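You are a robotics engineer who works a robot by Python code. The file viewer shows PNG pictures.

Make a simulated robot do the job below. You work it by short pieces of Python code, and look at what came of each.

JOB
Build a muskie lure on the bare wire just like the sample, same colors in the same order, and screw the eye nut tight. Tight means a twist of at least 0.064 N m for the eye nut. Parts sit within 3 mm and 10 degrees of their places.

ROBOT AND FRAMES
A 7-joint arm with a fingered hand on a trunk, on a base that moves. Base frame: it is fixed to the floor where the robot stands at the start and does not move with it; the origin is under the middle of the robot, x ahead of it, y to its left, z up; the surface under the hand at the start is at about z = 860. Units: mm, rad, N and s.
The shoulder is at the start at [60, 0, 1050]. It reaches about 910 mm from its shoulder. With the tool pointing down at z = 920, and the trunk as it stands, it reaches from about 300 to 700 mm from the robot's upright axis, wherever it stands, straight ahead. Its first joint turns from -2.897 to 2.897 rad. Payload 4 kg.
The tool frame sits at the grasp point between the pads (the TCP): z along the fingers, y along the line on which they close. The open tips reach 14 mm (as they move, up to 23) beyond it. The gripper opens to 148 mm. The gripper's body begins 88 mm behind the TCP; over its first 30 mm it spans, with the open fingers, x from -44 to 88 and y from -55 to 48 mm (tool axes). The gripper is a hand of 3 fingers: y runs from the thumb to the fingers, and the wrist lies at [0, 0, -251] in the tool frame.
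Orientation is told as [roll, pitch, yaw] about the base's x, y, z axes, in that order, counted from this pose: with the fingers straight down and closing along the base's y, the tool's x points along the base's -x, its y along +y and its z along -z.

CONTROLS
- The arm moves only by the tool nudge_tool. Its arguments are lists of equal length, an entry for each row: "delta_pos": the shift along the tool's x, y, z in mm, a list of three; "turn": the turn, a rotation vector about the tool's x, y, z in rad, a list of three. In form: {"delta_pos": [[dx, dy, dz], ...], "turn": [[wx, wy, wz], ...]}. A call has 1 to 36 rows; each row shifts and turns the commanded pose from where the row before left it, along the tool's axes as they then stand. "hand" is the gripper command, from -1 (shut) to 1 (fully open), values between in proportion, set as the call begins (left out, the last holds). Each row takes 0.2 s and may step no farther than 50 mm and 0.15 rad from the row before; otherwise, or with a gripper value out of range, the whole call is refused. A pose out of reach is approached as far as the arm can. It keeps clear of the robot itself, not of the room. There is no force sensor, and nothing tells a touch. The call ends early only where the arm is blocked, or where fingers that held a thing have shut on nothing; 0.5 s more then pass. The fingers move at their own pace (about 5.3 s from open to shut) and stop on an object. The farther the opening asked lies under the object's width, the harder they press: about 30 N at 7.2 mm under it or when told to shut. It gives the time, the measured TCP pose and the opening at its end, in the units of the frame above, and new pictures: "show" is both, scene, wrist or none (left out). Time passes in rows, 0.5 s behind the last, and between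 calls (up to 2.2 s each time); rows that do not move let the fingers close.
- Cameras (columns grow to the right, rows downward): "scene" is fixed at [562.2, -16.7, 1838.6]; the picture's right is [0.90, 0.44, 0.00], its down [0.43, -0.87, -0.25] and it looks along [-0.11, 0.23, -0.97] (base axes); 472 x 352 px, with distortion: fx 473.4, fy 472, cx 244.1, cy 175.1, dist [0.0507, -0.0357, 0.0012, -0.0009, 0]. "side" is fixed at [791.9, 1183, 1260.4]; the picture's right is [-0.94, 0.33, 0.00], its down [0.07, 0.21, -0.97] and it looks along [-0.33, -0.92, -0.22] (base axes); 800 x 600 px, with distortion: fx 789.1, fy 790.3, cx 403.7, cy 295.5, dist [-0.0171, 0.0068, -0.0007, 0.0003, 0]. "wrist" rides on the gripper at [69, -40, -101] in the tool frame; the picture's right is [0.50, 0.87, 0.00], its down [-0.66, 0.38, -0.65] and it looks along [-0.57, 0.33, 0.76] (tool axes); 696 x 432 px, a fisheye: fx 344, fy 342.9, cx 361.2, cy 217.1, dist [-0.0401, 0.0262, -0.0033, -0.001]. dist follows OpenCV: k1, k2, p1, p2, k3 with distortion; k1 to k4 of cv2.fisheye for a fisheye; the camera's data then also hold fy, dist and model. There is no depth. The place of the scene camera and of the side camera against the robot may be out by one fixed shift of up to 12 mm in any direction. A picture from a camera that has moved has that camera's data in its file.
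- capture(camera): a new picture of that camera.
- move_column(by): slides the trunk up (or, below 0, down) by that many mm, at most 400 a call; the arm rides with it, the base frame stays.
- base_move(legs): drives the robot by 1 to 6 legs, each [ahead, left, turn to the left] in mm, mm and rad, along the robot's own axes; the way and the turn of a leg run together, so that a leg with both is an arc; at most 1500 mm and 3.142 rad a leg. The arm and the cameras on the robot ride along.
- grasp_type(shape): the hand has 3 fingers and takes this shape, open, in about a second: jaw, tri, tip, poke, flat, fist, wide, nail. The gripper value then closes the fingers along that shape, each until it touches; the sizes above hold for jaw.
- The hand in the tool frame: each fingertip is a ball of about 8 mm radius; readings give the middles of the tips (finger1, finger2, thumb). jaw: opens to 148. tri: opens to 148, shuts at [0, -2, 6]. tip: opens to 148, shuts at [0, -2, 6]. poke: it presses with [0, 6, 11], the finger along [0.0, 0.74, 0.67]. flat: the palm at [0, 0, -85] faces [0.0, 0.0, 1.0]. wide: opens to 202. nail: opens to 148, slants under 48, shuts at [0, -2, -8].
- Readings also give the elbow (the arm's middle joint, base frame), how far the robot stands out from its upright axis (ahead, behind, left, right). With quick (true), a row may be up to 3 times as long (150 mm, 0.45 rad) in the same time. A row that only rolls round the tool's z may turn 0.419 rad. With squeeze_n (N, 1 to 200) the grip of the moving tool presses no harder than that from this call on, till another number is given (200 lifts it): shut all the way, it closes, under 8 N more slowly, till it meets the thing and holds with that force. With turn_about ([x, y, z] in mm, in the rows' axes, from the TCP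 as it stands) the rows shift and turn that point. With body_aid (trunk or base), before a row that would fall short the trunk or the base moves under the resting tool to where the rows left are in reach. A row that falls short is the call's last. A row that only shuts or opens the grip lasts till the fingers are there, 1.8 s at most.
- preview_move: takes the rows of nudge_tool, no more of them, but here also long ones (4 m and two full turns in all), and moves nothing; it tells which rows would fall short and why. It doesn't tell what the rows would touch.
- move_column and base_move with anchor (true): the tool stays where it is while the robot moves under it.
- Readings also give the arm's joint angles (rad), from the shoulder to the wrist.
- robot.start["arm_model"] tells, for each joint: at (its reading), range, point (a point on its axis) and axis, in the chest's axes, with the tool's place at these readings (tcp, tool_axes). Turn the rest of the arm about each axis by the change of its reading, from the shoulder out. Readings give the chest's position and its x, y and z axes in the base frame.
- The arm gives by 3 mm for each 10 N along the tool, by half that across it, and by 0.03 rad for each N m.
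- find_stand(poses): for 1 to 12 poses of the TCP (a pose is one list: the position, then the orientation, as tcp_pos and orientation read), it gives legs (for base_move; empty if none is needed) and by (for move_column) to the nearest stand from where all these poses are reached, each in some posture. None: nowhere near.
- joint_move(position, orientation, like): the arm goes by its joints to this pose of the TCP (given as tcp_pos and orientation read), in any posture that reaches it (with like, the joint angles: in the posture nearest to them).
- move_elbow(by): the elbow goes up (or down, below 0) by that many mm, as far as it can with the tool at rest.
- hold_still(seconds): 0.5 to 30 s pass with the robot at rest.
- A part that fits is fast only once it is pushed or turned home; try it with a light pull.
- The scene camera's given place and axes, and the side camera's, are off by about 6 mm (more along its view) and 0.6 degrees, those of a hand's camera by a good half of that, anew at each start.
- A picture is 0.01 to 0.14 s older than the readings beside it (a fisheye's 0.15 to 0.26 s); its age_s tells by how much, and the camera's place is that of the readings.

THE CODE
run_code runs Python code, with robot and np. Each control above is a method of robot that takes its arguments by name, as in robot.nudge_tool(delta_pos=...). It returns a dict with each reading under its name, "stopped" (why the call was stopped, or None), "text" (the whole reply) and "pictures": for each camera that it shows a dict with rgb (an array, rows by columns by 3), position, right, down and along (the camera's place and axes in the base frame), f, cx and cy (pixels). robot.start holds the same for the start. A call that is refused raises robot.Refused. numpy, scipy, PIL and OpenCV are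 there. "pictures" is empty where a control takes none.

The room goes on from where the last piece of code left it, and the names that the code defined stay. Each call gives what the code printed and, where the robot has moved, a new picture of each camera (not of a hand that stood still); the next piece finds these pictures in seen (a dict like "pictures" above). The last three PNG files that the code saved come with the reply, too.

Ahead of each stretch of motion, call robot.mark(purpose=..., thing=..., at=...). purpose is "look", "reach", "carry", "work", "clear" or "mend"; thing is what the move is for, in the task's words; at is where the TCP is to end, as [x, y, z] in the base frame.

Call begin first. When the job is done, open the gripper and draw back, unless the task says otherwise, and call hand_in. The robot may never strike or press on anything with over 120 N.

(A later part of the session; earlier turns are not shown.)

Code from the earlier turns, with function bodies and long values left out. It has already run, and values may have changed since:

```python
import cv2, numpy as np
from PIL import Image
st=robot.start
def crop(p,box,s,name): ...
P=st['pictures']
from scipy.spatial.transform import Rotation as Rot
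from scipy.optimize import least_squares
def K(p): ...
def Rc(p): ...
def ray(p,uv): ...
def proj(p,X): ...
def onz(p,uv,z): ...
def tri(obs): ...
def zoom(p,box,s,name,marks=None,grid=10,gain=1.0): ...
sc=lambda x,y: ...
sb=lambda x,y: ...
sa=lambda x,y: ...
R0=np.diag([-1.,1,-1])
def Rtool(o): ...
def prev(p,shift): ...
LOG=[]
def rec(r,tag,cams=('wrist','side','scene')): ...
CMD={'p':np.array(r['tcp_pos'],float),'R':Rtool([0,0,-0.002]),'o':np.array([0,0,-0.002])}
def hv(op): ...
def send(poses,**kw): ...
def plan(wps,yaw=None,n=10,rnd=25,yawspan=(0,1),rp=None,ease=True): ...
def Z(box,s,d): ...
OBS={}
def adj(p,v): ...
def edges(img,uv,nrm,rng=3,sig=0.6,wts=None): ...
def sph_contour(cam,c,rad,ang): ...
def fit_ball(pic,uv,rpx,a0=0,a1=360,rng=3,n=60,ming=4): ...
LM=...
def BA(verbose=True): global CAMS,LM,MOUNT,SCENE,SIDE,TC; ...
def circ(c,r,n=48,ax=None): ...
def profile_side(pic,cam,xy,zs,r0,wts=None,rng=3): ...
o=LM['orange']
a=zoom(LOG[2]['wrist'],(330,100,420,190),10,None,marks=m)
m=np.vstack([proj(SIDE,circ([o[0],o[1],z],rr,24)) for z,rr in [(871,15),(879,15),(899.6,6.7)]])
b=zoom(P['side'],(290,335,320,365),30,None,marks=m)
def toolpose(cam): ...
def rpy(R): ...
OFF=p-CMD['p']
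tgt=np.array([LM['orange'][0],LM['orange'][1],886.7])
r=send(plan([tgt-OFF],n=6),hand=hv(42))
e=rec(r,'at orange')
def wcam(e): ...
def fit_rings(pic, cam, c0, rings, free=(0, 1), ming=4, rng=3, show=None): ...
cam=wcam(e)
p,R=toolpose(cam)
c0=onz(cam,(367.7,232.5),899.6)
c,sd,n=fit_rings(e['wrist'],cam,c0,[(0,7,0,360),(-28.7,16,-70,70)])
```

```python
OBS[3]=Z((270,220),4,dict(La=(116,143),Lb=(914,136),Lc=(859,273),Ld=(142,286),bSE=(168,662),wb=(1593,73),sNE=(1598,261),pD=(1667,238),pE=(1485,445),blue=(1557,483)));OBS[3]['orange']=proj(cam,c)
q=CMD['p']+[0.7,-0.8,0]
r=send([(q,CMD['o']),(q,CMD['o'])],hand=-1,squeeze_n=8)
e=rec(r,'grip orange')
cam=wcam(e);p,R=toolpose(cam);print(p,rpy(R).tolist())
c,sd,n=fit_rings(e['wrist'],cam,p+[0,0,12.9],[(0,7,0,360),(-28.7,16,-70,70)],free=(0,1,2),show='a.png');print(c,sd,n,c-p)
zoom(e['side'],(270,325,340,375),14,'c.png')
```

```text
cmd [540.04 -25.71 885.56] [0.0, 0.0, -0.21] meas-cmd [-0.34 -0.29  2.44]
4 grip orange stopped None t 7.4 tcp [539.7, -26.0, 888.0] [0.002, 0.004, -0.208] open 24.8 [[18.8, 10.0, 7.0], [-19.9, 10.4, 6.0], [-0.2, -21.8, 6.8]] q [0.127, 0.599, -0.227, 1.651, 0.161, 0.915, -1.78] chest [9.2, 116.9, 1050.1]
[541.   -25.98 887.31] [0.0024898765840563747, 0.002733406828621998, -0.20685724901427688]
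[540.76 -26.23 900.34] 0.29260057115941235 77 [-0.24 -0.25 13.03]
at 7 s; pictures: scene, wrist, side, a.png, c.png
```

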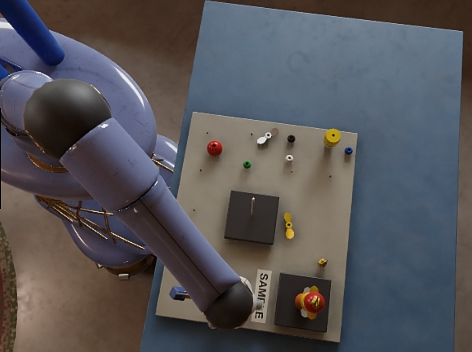

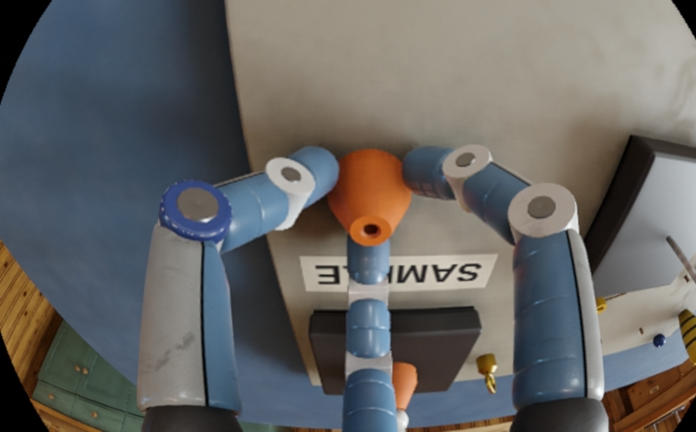

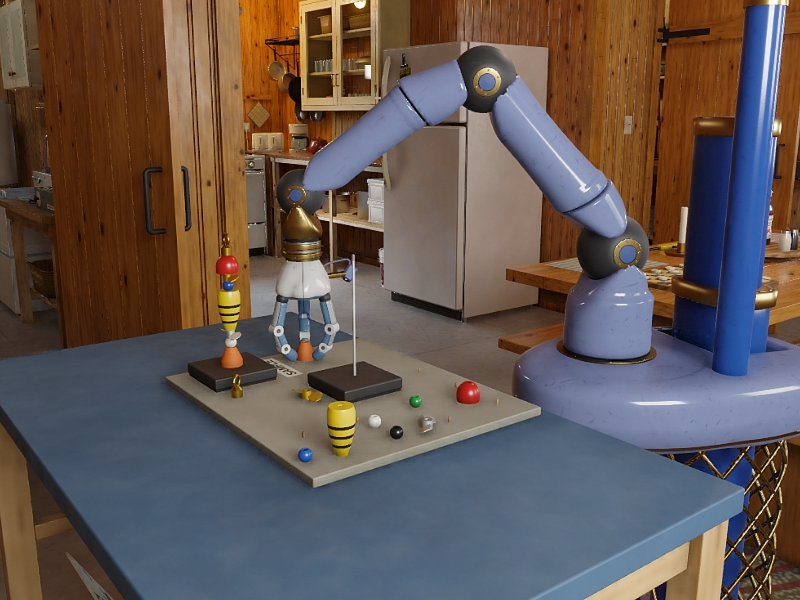

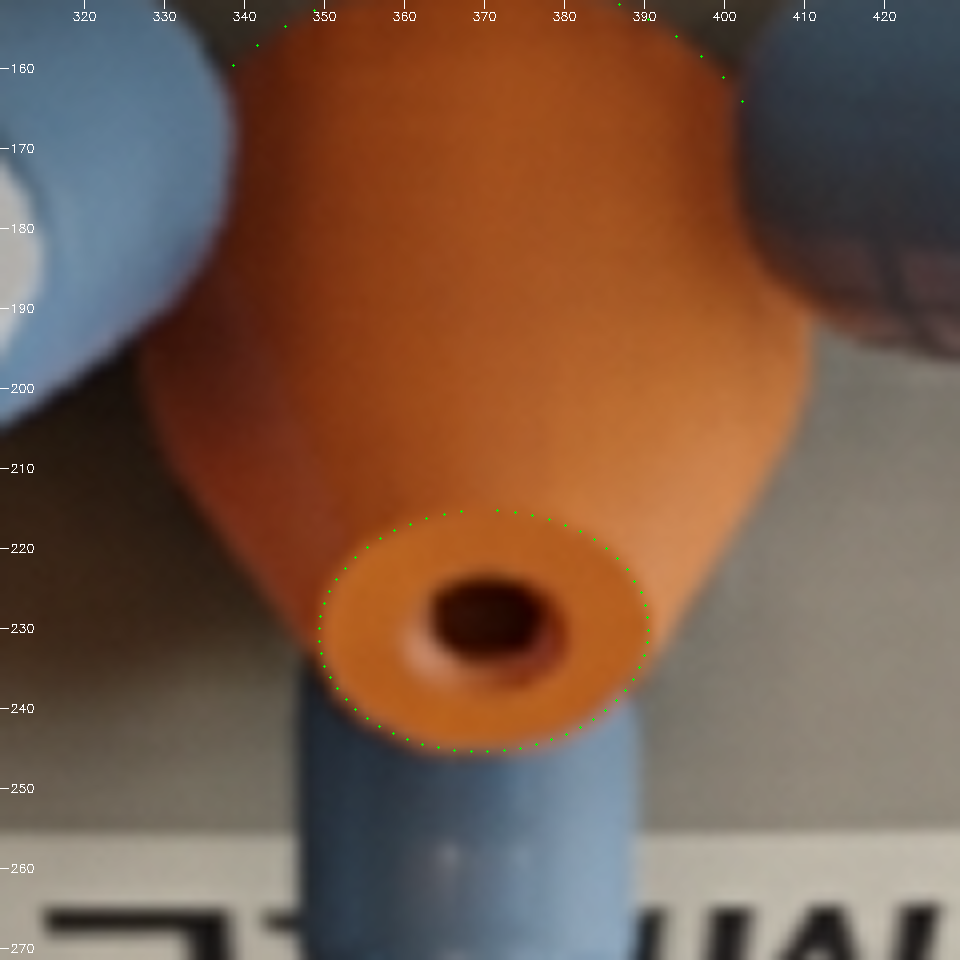

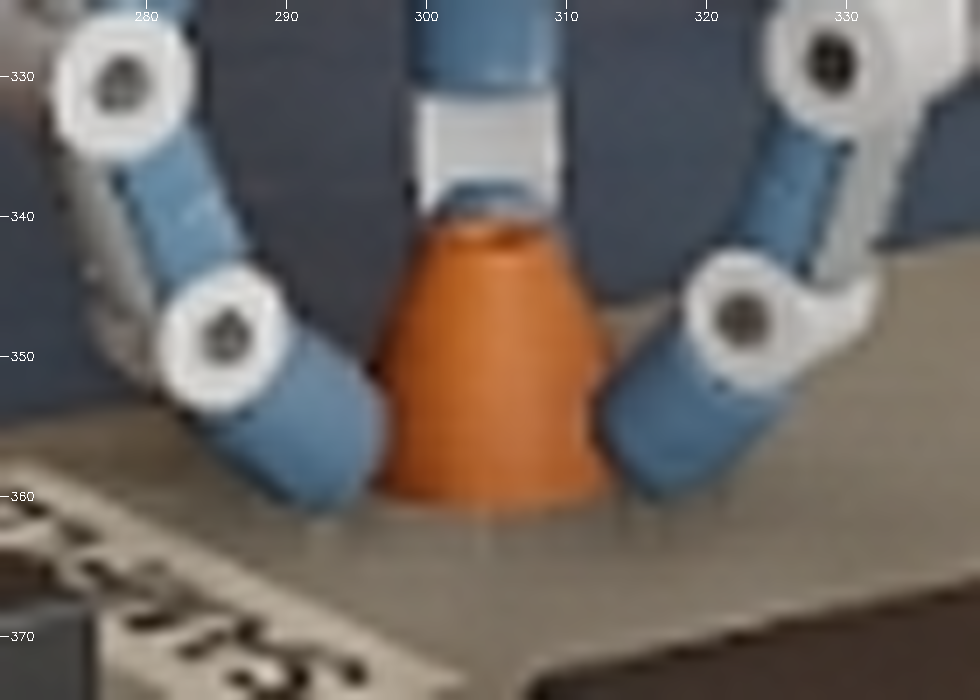

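```python
WIRE=np.array([502.7,138.7])
def lift_rows(hs=(3,8,15)): return [(CMD['p']+[0,0,h],CMD['o'].copy()) for h in hs]
def plan_after(rows,*a,**k):
    sv=dict(CMD);CMD['p']=rows[-1][0];CMD['o']=rows[-1][1]
    out=plan(*a,**k);CMD.update(sv);return rows+out
def plan2(wps,yaw=None,vmax=36,acc=7,v0=3,v1=2,rnd=40,yawspan=(0,1),rp=None):
    # smooth path with a gentle start and end; step sizes in mm per row
    fine=plan(wps,yaw=yaw,n=2000,rnd=rnd,yawspan=yawspan,rp=rp,ease=False)
    Pp=np.array([CMD['p']]+[f[0] for f in fine]);L=np.linalg.norm(np.diff(Pp,axis=0),axis=1).sum()
    if yaw is not None and abs(yaw-CMD['o'][2])>1e-6: vmax=min(vmax,0.142*L*(yawspan[1]-yawspan[0])/abs(yaw-CMD['o'][2]))
    for n in range(1,80):
        i=np.arange(n);up=v0+acc*i*np.minimum(1,(i+1)/5);j=i[::-1];dn=v1+acc*j*np.minimum(1,(j+1)/5)
        v=np.minimum(np.minimum(up,dn),vmax)
        if v.sum()>=L:break
    u=np.cumsum(v)/v.sum()
    return [fine[max(0,int(round(x*2000))-1)] for x in u]
robot.mark(purpose='carry',thing='orange cone',at=[503,139,992])
OFF=np.array([0.3,-1.0,1.3]);p0=CMD['p']
rows=plan2([p0+[0,0,60],[534,10,1112],np.r_[WIRE,1112]-OFF,np.r_[WIRE,1088]-OFF],rnd=60);print(len(rows))
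r=send(rows)
e=rec(r,'orange over wire')
zoom(e['side'],(315,210,395,290),12,'a.png')
zoom(e['wrist'],(290,20,450,260),5,'b.png',grid=20)
```

```text
17
STOPPED clock: 10.3
tcp_pos: [511.9, 104.8, 1112.5]
orientation: [-0.005, -0.002, -0.206]
opening: 10.9
shape: jaw
fingertips: [[10.2, 6.0, 6.6], [-12.0, 6.3, 6.2], [0.3, -12.6, 6.7]]
joint angles: [-0.138, 0.246, -0.201, 1.456, 0.045, 1.442, -1.428]
elbow: [189.6, 124.9, 1369.1]
joints allow a turn about the tool's z of: [5.236, -1.571]
trunk travel left (down, up): [-485.0, 105.0]
robot x, y, heading: [11.0, 115.9, -0.004]
stands out: [559.0, 297.0, 338.0, 288.0]
chest position: [9.4, 117.0, 1050.4]
chest axes: [[1.0, -0.0019, 0.0001], [0.0019, 1.0, -0.0003], [-0.0001, 0.0003, 1.0]]
stopped in row 13: the held thing left the tool; the commanded pose is now the measured one
cmd [ 502.4  139.7 1086.7] [0.0, 0.0, -0.21] meas-cmd [  9.5 -34.9  25.8]
5 orange over wire stopped stopped in row 13: the held thing left the tool; the commanded pose is now the measured one t 10.3 tcp [511.9, 104.8, 1112.5] [-0.005, -0.002, -0.206] open 10.9 [[10.2, 6.0, 6.6], [-12.0, 6.3, 6.2], [0.3, -12.6, 6.7]] q [-0.138, 0.246, -0.201, 1.456, 0.045, 1.442, -1.428] chest [9.4, 117.0, 1050.4]
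at 10 s; pictures: scene, wrist, side, a.png, b.png
```

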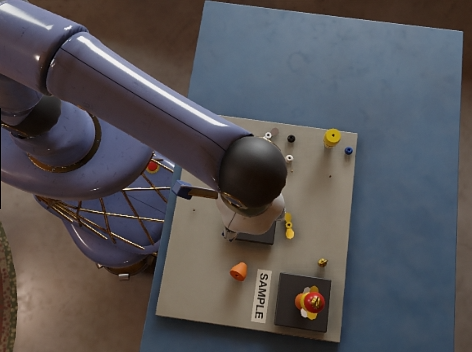

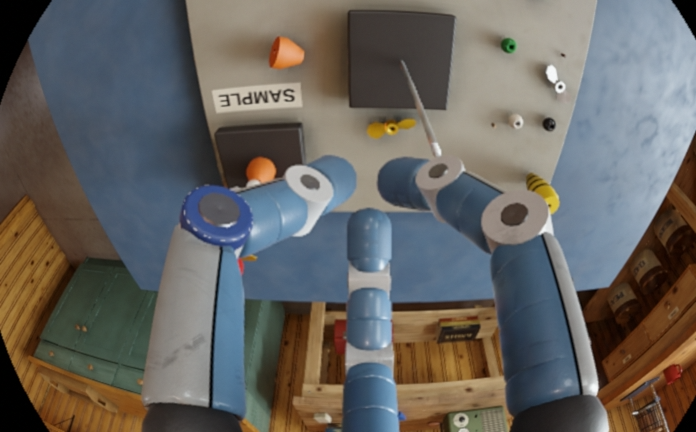

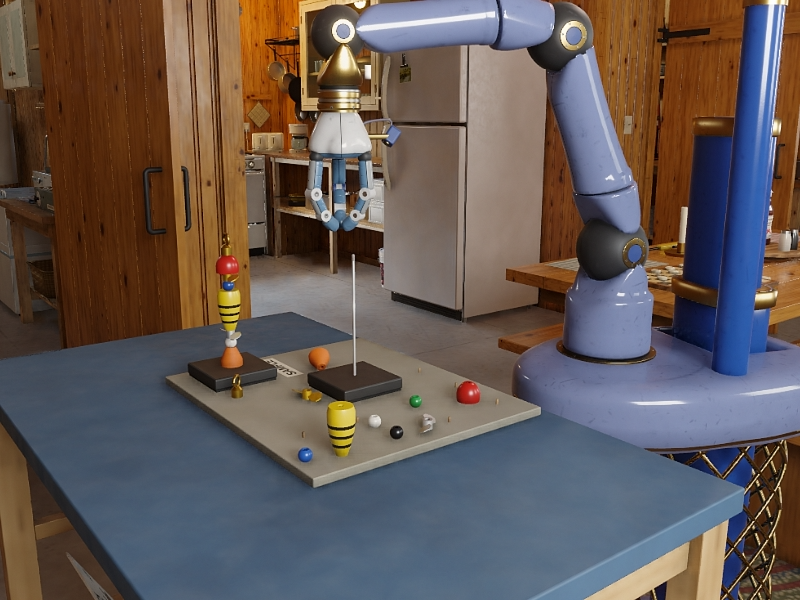

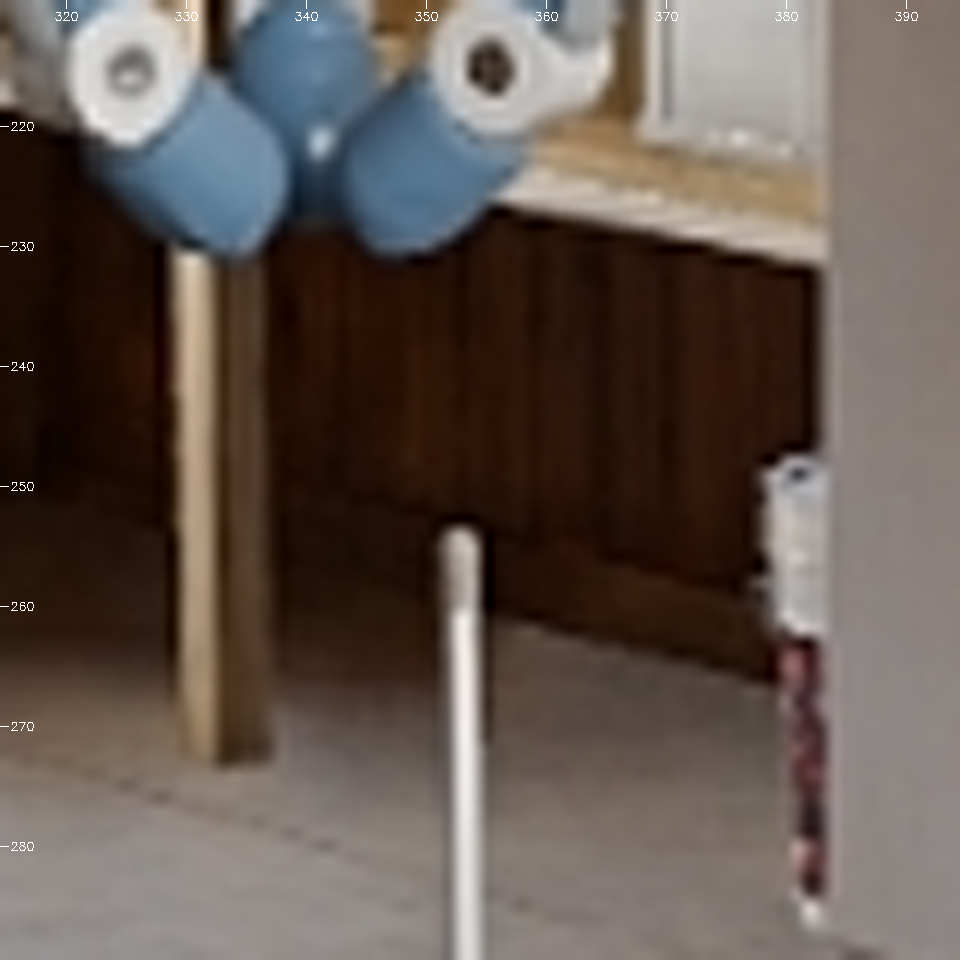

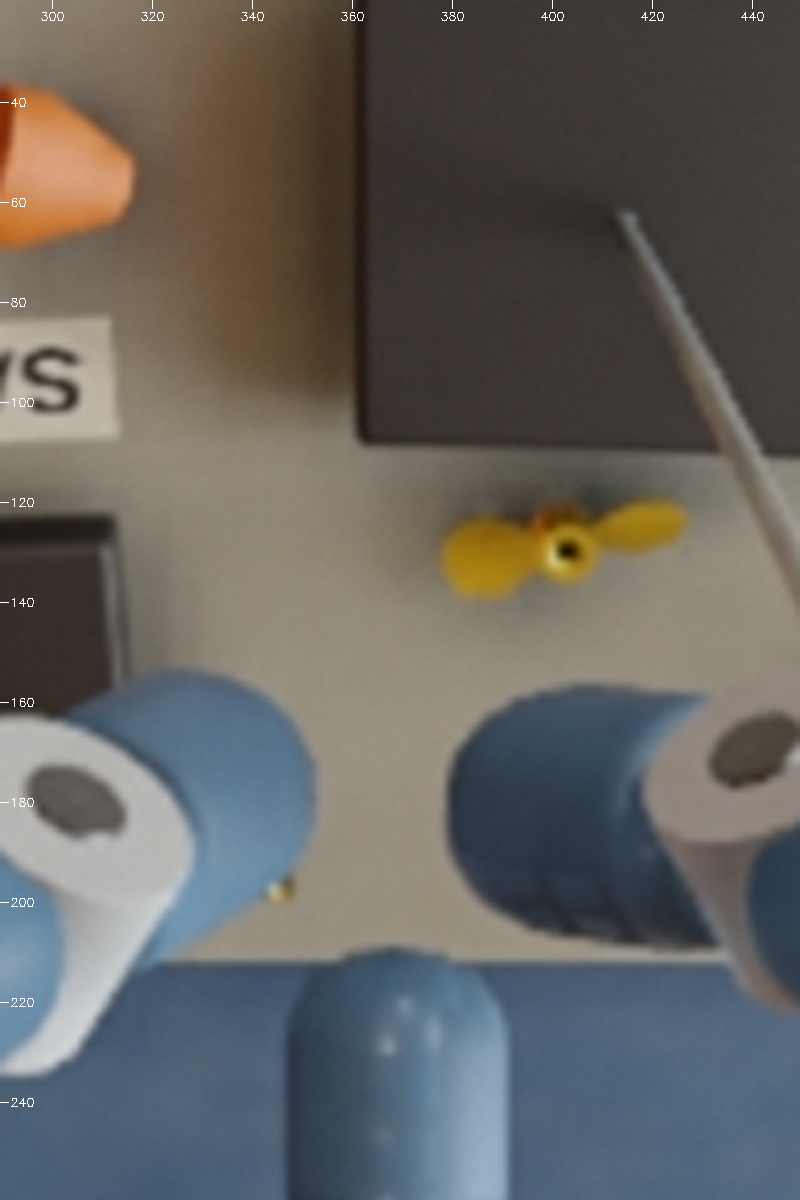

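```python
CMD['p']=np.array(r['tcp_pos'],float);CMD['o']=np.array(r['orientation'],float);CMD['R']=Rtool(CMD['o'])
e=rec(r,'after drop')
zoom(e['wrist'],(180,0,600,230),4,'a.png',grid=20)
zoom(e['side'],(280,325,360,385),14,'b.png')
zoom(e['scene'],(150,100,370,350),5,'c.png',grid=20)
```

```text
6 after drop stopped stopped in row 13: the held thing left the tool; the commanded pose is now the measured one t 10.3 tcp [511.9, 104.8, 1112.5] [-0.005, -0.002, -0.206] open 10.9 [[10.2, 6.0, 6.6], [-12.0, 6.3, 6.2], [0.3, -12.6, 6.7]] q [-0.138, 0.246, -0.201, 1.456, 0.045, 1.442, -1.428] chest [9.4, 117.0, 1050.4]
at 10 s; pictures: a.png, b.png, c.png
```

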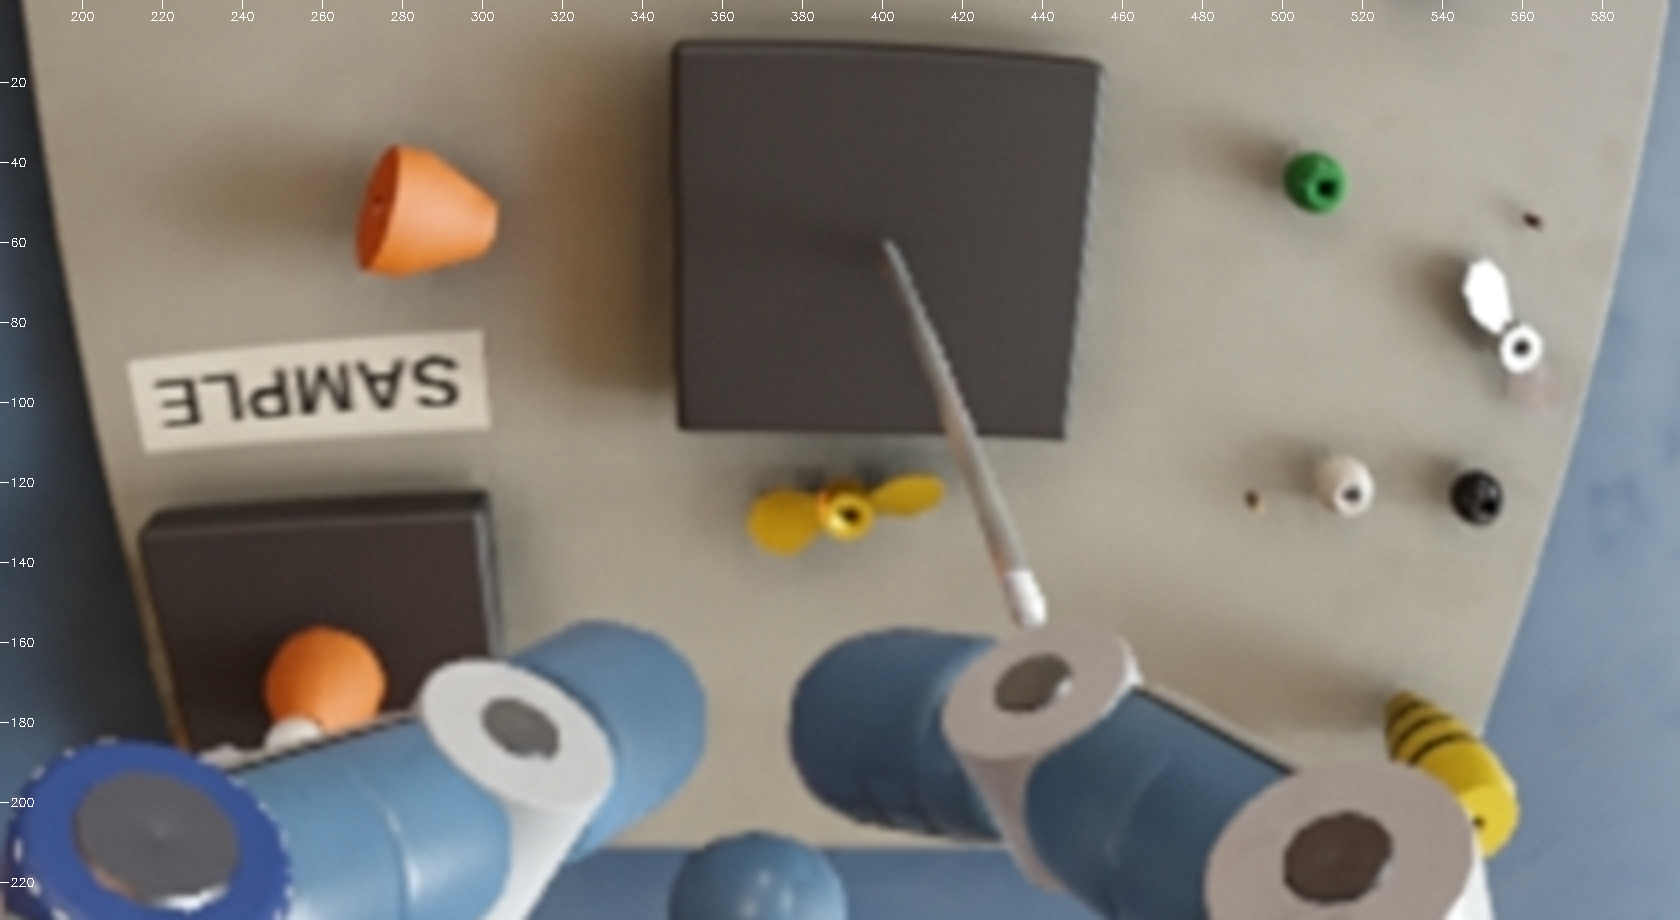

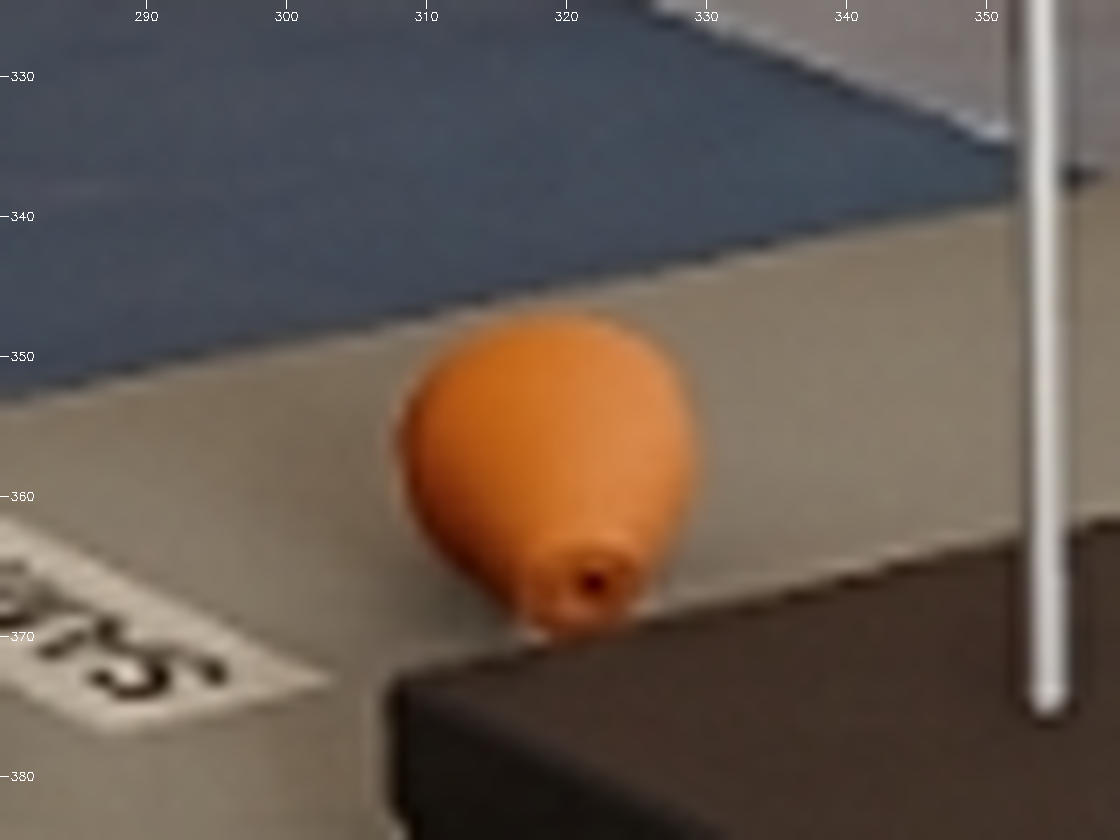

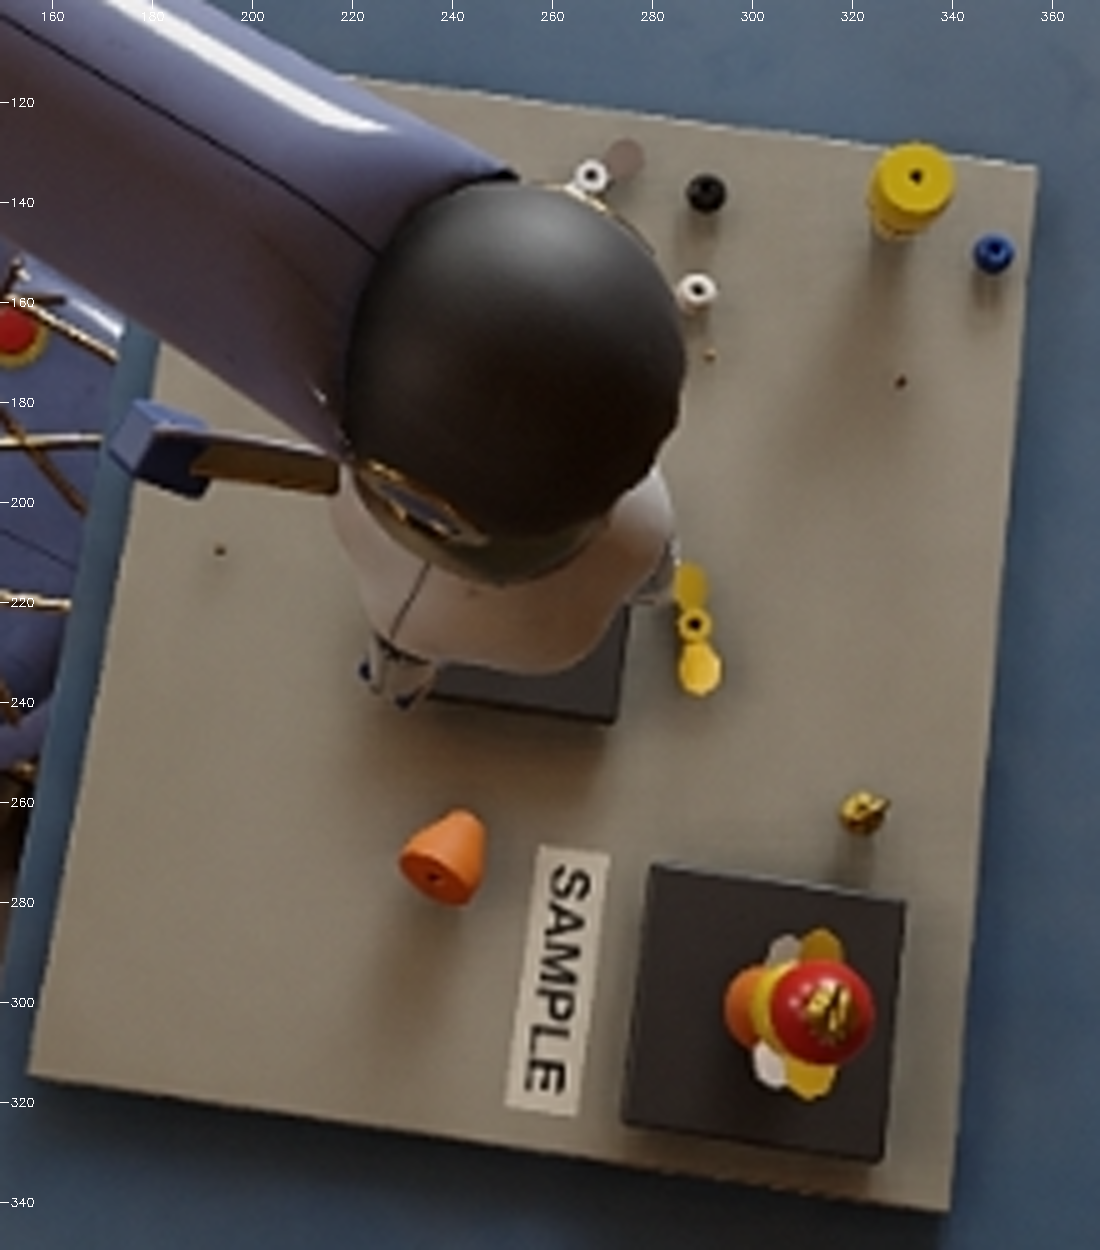

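```python
OBS[6]=Z((180,0),4,dict(La=(127,361),Lb=(483,330),Lc=(491,428),Ld=(146,453),sSW=(678,46),sNW=(1103,66),sNE=(1066,440),sSE=(680,429),wb=(889,245),green=(1315,182),white=(1344,486),black=(1477,497),silver=(1522,349),gold=(848,516),pC=(1533,220),pD=(1255,501),yellow=(1479,823)))
BA()
def pnp(e,obs,cam0=None):
    cam0=cam0 or wcam(e);ks=list(obs);X=np.array([LM[k] for k in ks]);U=np.array([obs[k] for k in ks])
    s=least_squares(lambda v:np.r_[((proj(adj(cam0,v),X)-U)/.4).ravel(),v/[3,3,3,.01,.01,.01]],np.zeros(6),x_scale='jac',loss='soft_l1')
    return adj(cam0,s.x)
c6=pnp(LOG[6],OBS[6]);p,R=toolpose(c6);print('\n',p,rpy(R).tolist(),toolpose(wcam(LOG[6]))[0])
def frame(a):
    a=np.array(a,float)/np.linalg.norm(a);x=np.cross(a,[0,0,1.]) if abs(a[2])<.95 else np.cross([0,1.,0],a);x/=np.linalg.norm(x);return x,np.cross(a,x),a
def hull_pts(cam,c,a,prof,n=72):
    x,y,a=frame(a);t=np.linspace(0,2*np.pi,n,endpoint=False);U=np.cos(t)[:,None]*x+np.sin(t)[:,None]*y
    return proj(cam,np.vstack([c+h*a+rr*U for h,rr in prof]))
from scipy.spatial import ConvexHull
def sil(cam,c,a,prof,step=1.5):
    q=hull_pts(cam,c,a,prof);q=q[ConvexHull(q).vertices];q=np.vstack([q,q[:1]])
    s=np.r_[0,np.cumsum(np.linalg.norm(np.diff(q,axis=0),axis=1))];u=np.arange(0,s[-1],step)
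    f=lambda u:np.c_[np.interp(u%s[-1],s,q[:,0]),np.interp(u%s[-1],s,q[:,1])]
    t=f(u+.3)-f(u-.3);n=np.c_[t[:,1],-t[:,0]];return f(u),n/np.linalg.norm(n,axis=1)[:,None]
def sd_hull(cam,c,a,prof,E):
    H=ConvexHull(hull_pts(cam,c,a,prof)).equations;return (E@H[:,:2].T+H[:,2]).max(1)
axf=lambda az,el:np.array([np.cos(az)*np.cos(el),np.sin(az)*np.cos(el),np.sin(el)])
b,_=tri([(c6,(274,50.7)),(SCENE,sc(435,877))]);t_,_=tri([(c6,(301,54.5)),(SIDE,(321.5,366.3))]);print(b,t_,np.linalg.norm(t_-b))
d=t_-b
x=np.r_[b,np.arctan2(d[1],d[0]),np.arcsin(d[2]/np.linalg.norm(d)),LM['orange'][:2],871,16,16,11,7,28.5]
views=[(LOG[6]['wrist'],c6,0),(LOG[6]['side'],SIDE,0),(LOG[6]['scene'],SCENE,0),(LOG[3]['wrist'],CAMS[3],1),(LOG[2]['wrist'],CAMS[2],1),(P['side'],SIDE,1)]
def un(x,k): return ((x[:3],axf(x[3],x[4])) if k==0 else (x[5:8],np.array([0,0,1.])))+([(0,x[8]),(x[10],x[9]),(x[12],x[11])],)
for it in range(4):
    Es=[]
    for pic,cam,k in views:
        uv,n=sil(cam,*un(x,k));E,g=edges(pic['rgb'],uv,n,3 if it<2 else 1.5);Es.append(E[g>8])
    s=least_squares(lambda x:np.concatenate([sd_hull(cam,*un(x,k),E) for (pic,cam,k),E in zip(views,Es)]),x,loss='soft_l1',f_scale=.3,x_scale='jac');x=s.x
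print(x,np.degrees(x[3:5]),np.std(s.fun));CONE=x.copy()
ims=[]
for pic,cam,k in views[:4]:
    uv,n=sil(cam,*un(x,k));u=uv.mean(0).astype(int);h=50 if k else 25
    ims.append(zoom(pic,(u[0]-h,u[1]-h,u[0]+h,u[1]+h),250/h,None,marks=uv))
Image.fromarray(np.vstack([np.hstack(ims[:2]),np.hstack(ims[2:])])).save('a.png')
```

```text
rms 0.5739748271202616 mount [-3.32 -1.57  1.75  3.2   2.06  1.12] TC [ 67.66 -42.9  -98.66] scene [ 1.48 -4.85  4.93 -3.06 -2.02  0.97] side [-3.37  4.01  6.32  1.22 -1.56 -3.86] tp [ 1.99 -0.33  0.33]
[[ 0.01 -0.05  0.37  0.33  0.08  0.39]
 [-0.2  -0.53 -0.7   1.06  0.72 -0.06]
 [ 0.06  1.19 -0.3  -2.11 -0.09  0.92]
 [-0.03 -0.68 -0.08  1.05 -0.63 -0.14]
 [ 0.28  0.25  0.65 -0.97 -0.14 -1.17]]
La [589.73 -44.94 872.4 ]; Lb [558.45  50.25 872.75]; Lc [585.2   59.36 872.61]; Ld [616.49 -36.16 872.61]; green [444.2  233.37 879.55]; white [517.88 284.25 879.55]; black [502.98 326.35 879.54]; blue [622.2  355.21 879.56]; pA [388.67  99.17 875.81]; pB [362.26 179.76 875.78]; pC [422.38 299.37 875.77]; pD [534.27 262.82 875.78]; pE [610.15 288.02 875.69]; pF [335.66 260.63 875.64]; bNW [285.23 290.59 872.38]; bNE [624.09 403.06 872.46]; bSE [757.85  -4.28 872.5 ]; bSW [ 418.22 -116.02  872.43]; orange [539.34 -27.47 901.23]; red [366.86 234.99 898.18]; yellow [578.51 351.65 932.37]; silver [456.41 310.31 884.48]; gold [576.06 154.88 884.34]; wb [502.22 137.78 892.27]; wt [ 502.26  137.72 1066.83]; sNE [533.47 198.08 891.52]; sNW [440.4  166.54 891.42]; sSW [470.93  76.07 891.68]; sSE [563.37 105.84 891.56]; big side bSW [ 1.33 -0.1 ]
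big side sNE [-0.94 -0.81]
big 6 wb [0.55 1.07]

 [ 511.69  104.39 1111.83] [-0.003149251924494431, -0.0014179658855735244, -0.20878348140421116] [ 510.99  103.33 1112.08]
[526.98  19.36 889.9 ] [527.71  44.06 878.58] 27.178083717226663
[527.41  19.15 889.95   1.5   -0.41 539.52 -27.42 873.2   15.79  15.89   8.97   6.86  27.95] [ 85.72 -23.59] 0.2988749759096287
at 10 s; pictures: a.png
```

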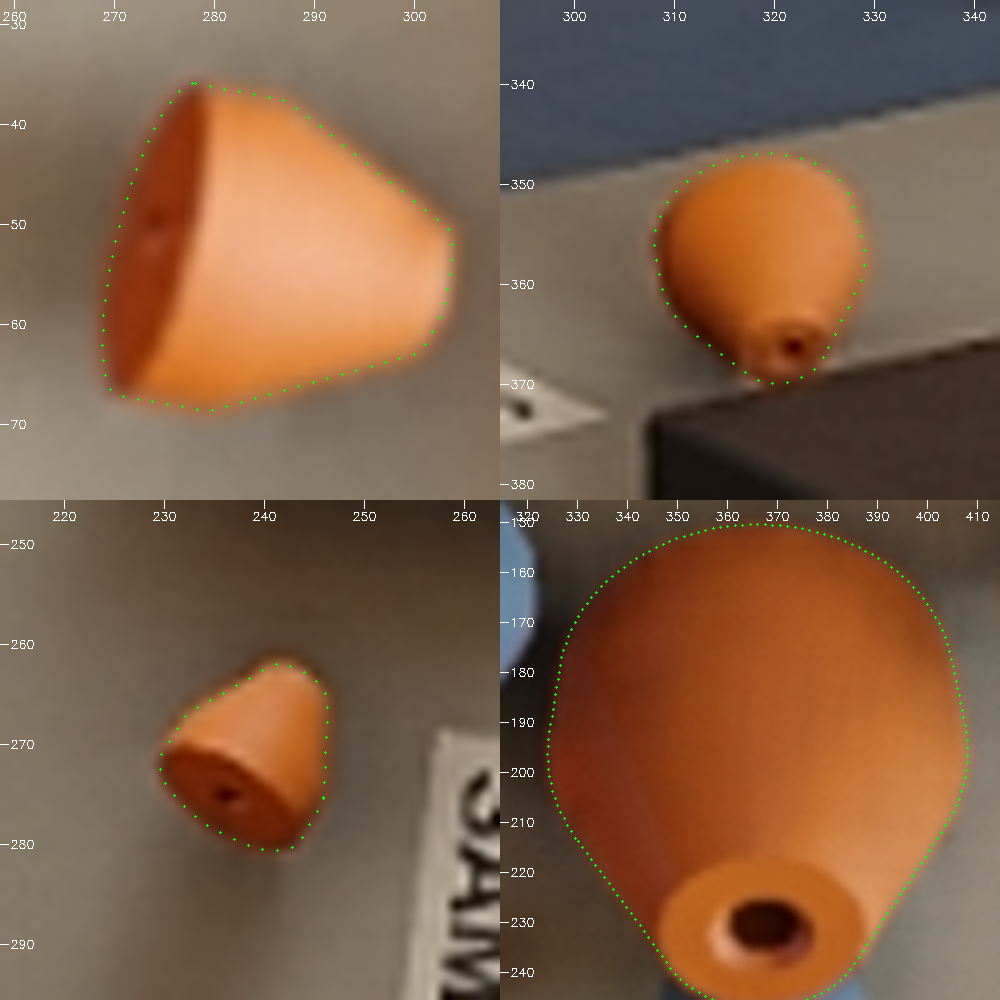

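```python
AM=st['arm_model'];CHEST=np.array([9.4,116.9,1050.2])
def fk(q):
    R=np.eye(3);t=np.zeros(3);pts=[];axs=[]
    for i in range(7):
        a=np.array(AM['axis'][i]);a=a/np.linalg.norm(a);pt=np.array(AM['point'][i]);pts.append(R@pt+t+CHEST);axs.append(R@a)
        Ri=Rot.from_rotvec(a*(q[i]-AM['at'][i])).as_matrix();t=R@(pt-Ri@pt)+t;R=R@Ri
    return R@np.array(AM['tcp'])+t+CHEST,R@np.array(AM['tool_axes']).T,np.array(pts),np.array(axs)
def ik(q,p,R):
    q=np.array(q,float)
    for it in range(60):
        pp,RR,pts,axs=fk(q);J=np.vstack([np.cross(axs,pp-pts).T/300,axs.T]);er=np.r_[(p-pp)/300,Rot.from_matrix(R@RR.T).as_rotvec()]
        if np.abs(er).max()<1e-5:break
        q+=J.T@np.linalg.solve(J@J.T+1e-4*np.eye(6),er)
    return q
for i in range(1,6): 
    f=fk(LOG[i]['r']['joint angles']);print(f[0],LOG[i]['r']['tcp_pos'],toolpose(wcam(LOG[i]))[0],np.round(rpy(f[1]),4).tolist())
a0=axf(CONE[3],CONE[4]);dh=axf(CONE[3],0);pinch=CONE[:3]+4.2*a0
psi=CONE[3]-np.radians(150);Rpick=Rtool([0,0,psi]);Ppick=pinch+14*dh+[0,0,5.8];print(Ppick,psi)
hinge=np.cross(dh,[0,0,1.]);beta=np.pi/2-CONE[4]
q=ik(LOG[5]['r']['joint angles'],Ppick+[0,0,200],Rpick);q=ik(q,Ppick,Rpick);qp=q.copy();print(q)
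base_t=Rpick.T@(CONE[:3]-Ppick);a_t=Rpick.T@a0
for dy in (0,-20,-40,-55):
    Rf=Rot.from_euler('z',dy,degrees=True).as_matrix()@Rot.from_rotvec(hinge*beta).as_matrix()@Rpick
    Pf=np.r_[WIRE,1080]-Rf@base_t;q=qp.copy();w=Rot.from_matrix(Rf@Rpick.T).as_rotvec()
    for u in np.linspace(0,1,21):
        q=ik(q,Ppick+(Pf-Ppick)*u,Rot.from_rotvec(w*u).as_matrix()@Rpick)
    f=fk(q);print(dy,Pf,q,'elbow',f[2][3],'wrist',f[2][5],'cam',Pf+Rf@TC['position'])
m=np.vstack([sil(TC,base_t,a_t,[(0,16),(9,16),(28,7)])[0],proj(TC,np.array([base_t-a_t*s for s in np.arange(5,180,1.)]))])
zoom(LOG[3]['wrist'],(0,50,560,400),2.5,'a.png',marks=m,grid=50)
```

```text
[ 388.74  -15.79 1129.94] [388.1, -15.6, 1128.5] [ 389.29  -16.29 1128.4 ] [0.0001, -0.0017, 0.0006]
[538.16 -30.26 933.68] [539.3, -31.6, 933.5] [537.65 -31.68 932.57] [0.0007, 0.0048, -0.2068]
[540.89 -23.67 887.57] [539.4, -25.6, 887.6] [540.73 -25.59 886.9 ] [0.0006, 0.003, -0.2051]
[540.86 -25.03 887.69] [539.7, -26.0, 888.0] [541.   -25.98 887.31] [0.0009, 0.0049, -0.2056]
[ 511.46  105.94 1112.97] [511.9, 104.8, 1112.5] [ 511.62  104.89 1111.45] [-0.0034, -0.003, -0.2055]
[528.74  36.95 894.07] -1.1219625872952066
[-0.07  0.53 -0.31  1.77  0.2   0.88 -0.78]
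0 [ 501.88  127.81 1094.71] [ 0.67  0.84  0.24  1.78  1.35  1.99 -1.48] elbow [ 289.68  -46.12 1249.16] wrist [ 484.63 -101.21  994.46] cam [ 423.24   28.13 1089.27]
-20 [ 498.21  128.75 1094.71] [ 0.72  0.71  0.21  2.1   1.55  1.87 -1.71] elbow [ 259.63  -38.63 1283.27] wrist [403.66 -80.56 994.46] cam [ 390.22   61.97 1089.27]
-40 [ 495.08  130.88 1094.71] [ 0.7   0.61  0.2   2.39  1.84  1.83 -1.97] elbow [ 243.11  -20.4  1306.49] wrist [334.64 -33.47 994.46] cam [ 370.76  105.07 1089.27]
-55 [ 493.31  133.12 1094.71] [ 0.63  0.57  0.22  2.58  2.14  1.88 -2.15] elbow [ 244.26   -0.66 1315.37] wrist [295.81  15.9  994.46] cam [ 366.55  140.37 1089.27]
at 10 s; pictures: a.png
```

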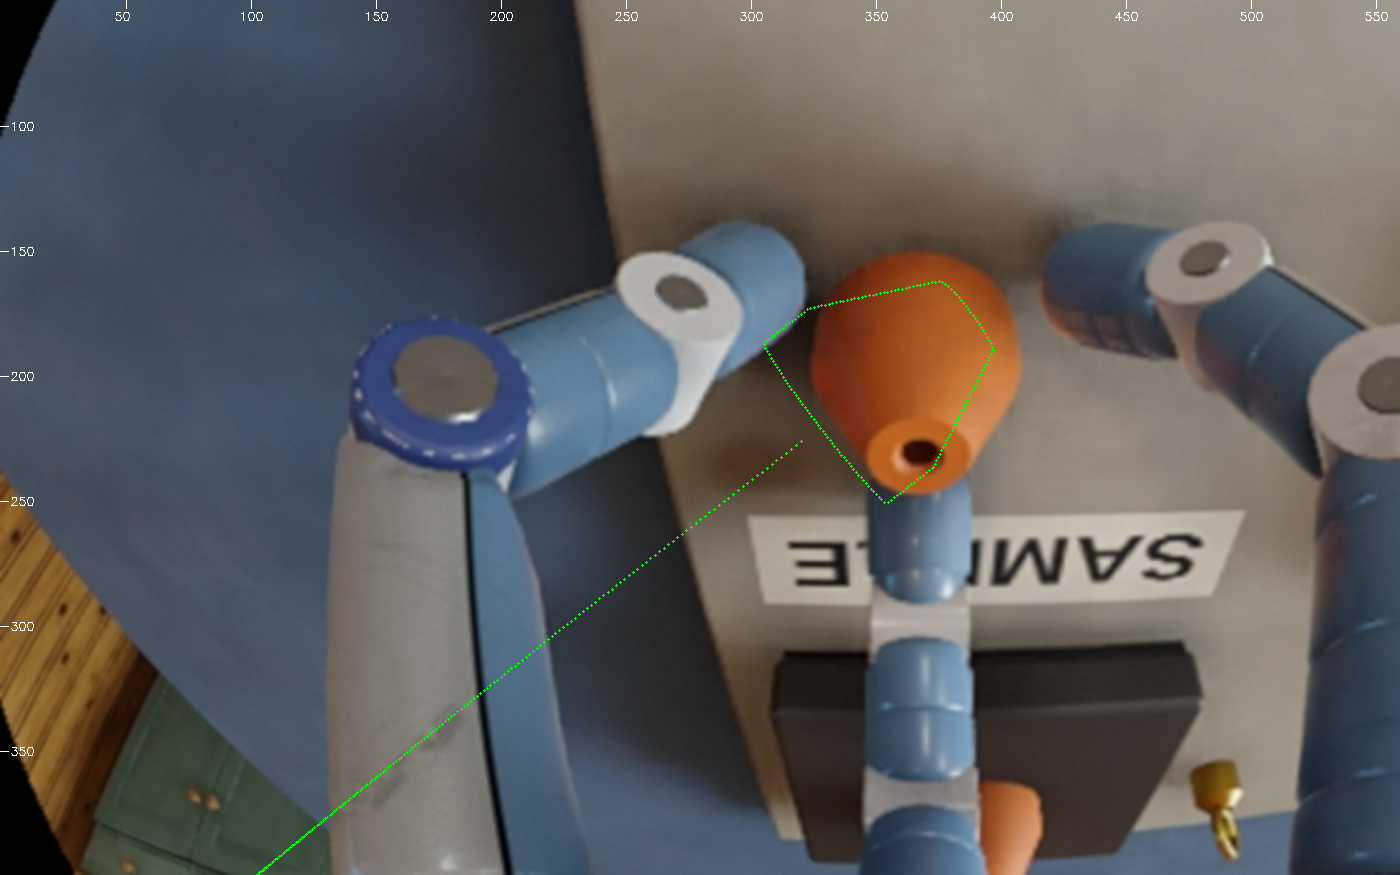

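```python
CMD['p']=np.array([511.7,104.7,1112.2]);CMD['o']=np.array([-0.0038,-0.002,-0.207]);CMD['R']=Rtool(CMD['o'])
robot.mark(purpose='mend',thing='orange cone',at=Ppick.round(1).tolist())
rows=plan2([[530,30,1112],[Ppick[0],Ppick[1],928]],yaw=psi,rnd=45,yawspan=(0,.75),rp=(0,0),v0=5,v1=4);print(len(rows))
r=send(rows,hand=hv(48))
e=rec(r,'hover lying')
```

```text
14
cmd [528.74  36.95 928.  ] [0.0, 0.0, -1.122] meas-cmd [1.06 1.25 0.1 ]
7 hover lying stopped None t 13.6 tcp [529.8, 38.2, 928.1] [0.001, -0.004, -1.122] open 47.5 [[27.4, 15.9, 6.0], [-27.8, 16.8, 5.6], [0.2, -32.0, 6.3]] q [-0.084, 0.473, -0.326, 1.733, 0.178, 0.962, -0.763] chest [9.6, 116.8, 1050.4]
at 14 s; pictures: scene, wrist, side
```

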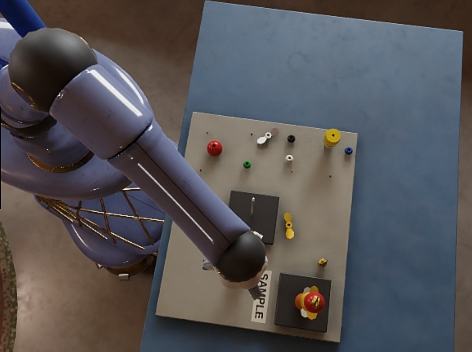

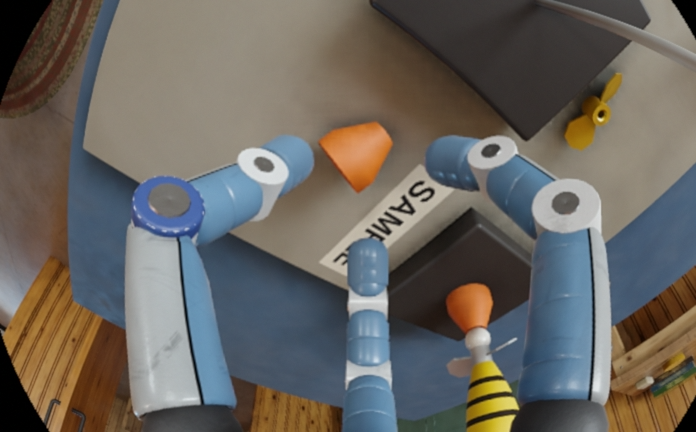

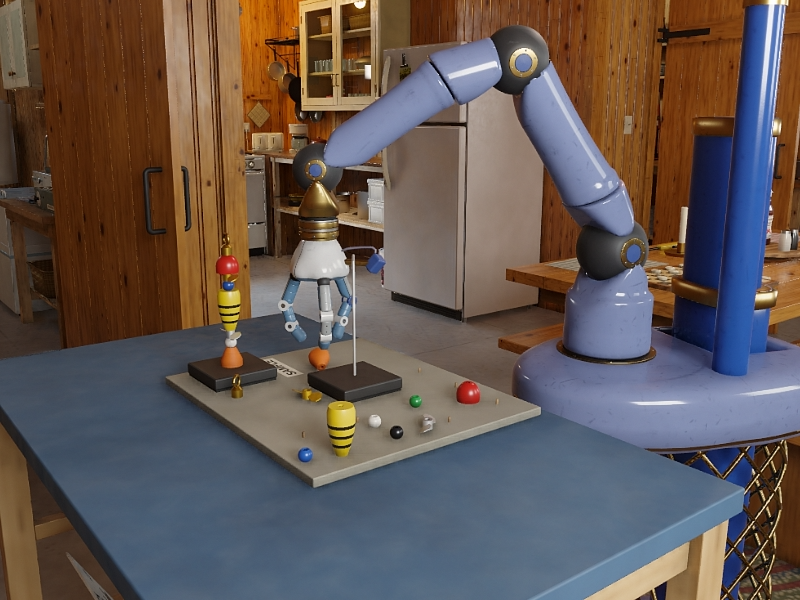

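```python
def settle():
    e=LOG[-1]
    for c in ('wrist','side','scene'):
        e[c+'0']=e.get(c+'0',e[c]);e[c]=robot.capture(camera=c)['pictures'][c]
    print('age',e['wrist0']['age_s'],e['wrist']['age_s'],'cam shift',e['wrist']['position']-e['wrist0']['position'],'imdiff',np.abs(e['wrist']['rgb'].astype(int)-e['wrist0']['rgb']).mean())
    return e
e=settle();cam=wcam(e)
m=np.vstack([proj(cam,np.array(list(LM.values()))),sil(cam,*un(CONE,0))[0]])
zoom(e['wrist'],(300,0,660,290),4,'a.png',marks=m,grid=20)
zoom(e['wrist'],(60,120,120,180),8,'b.png',marks=m,grid=20)
```

```text
age 0.248 0.248 cam shift [0. 0. 0.] imdiff 5.922458138214843
at 14 s; pictures: a.png, b.png
```

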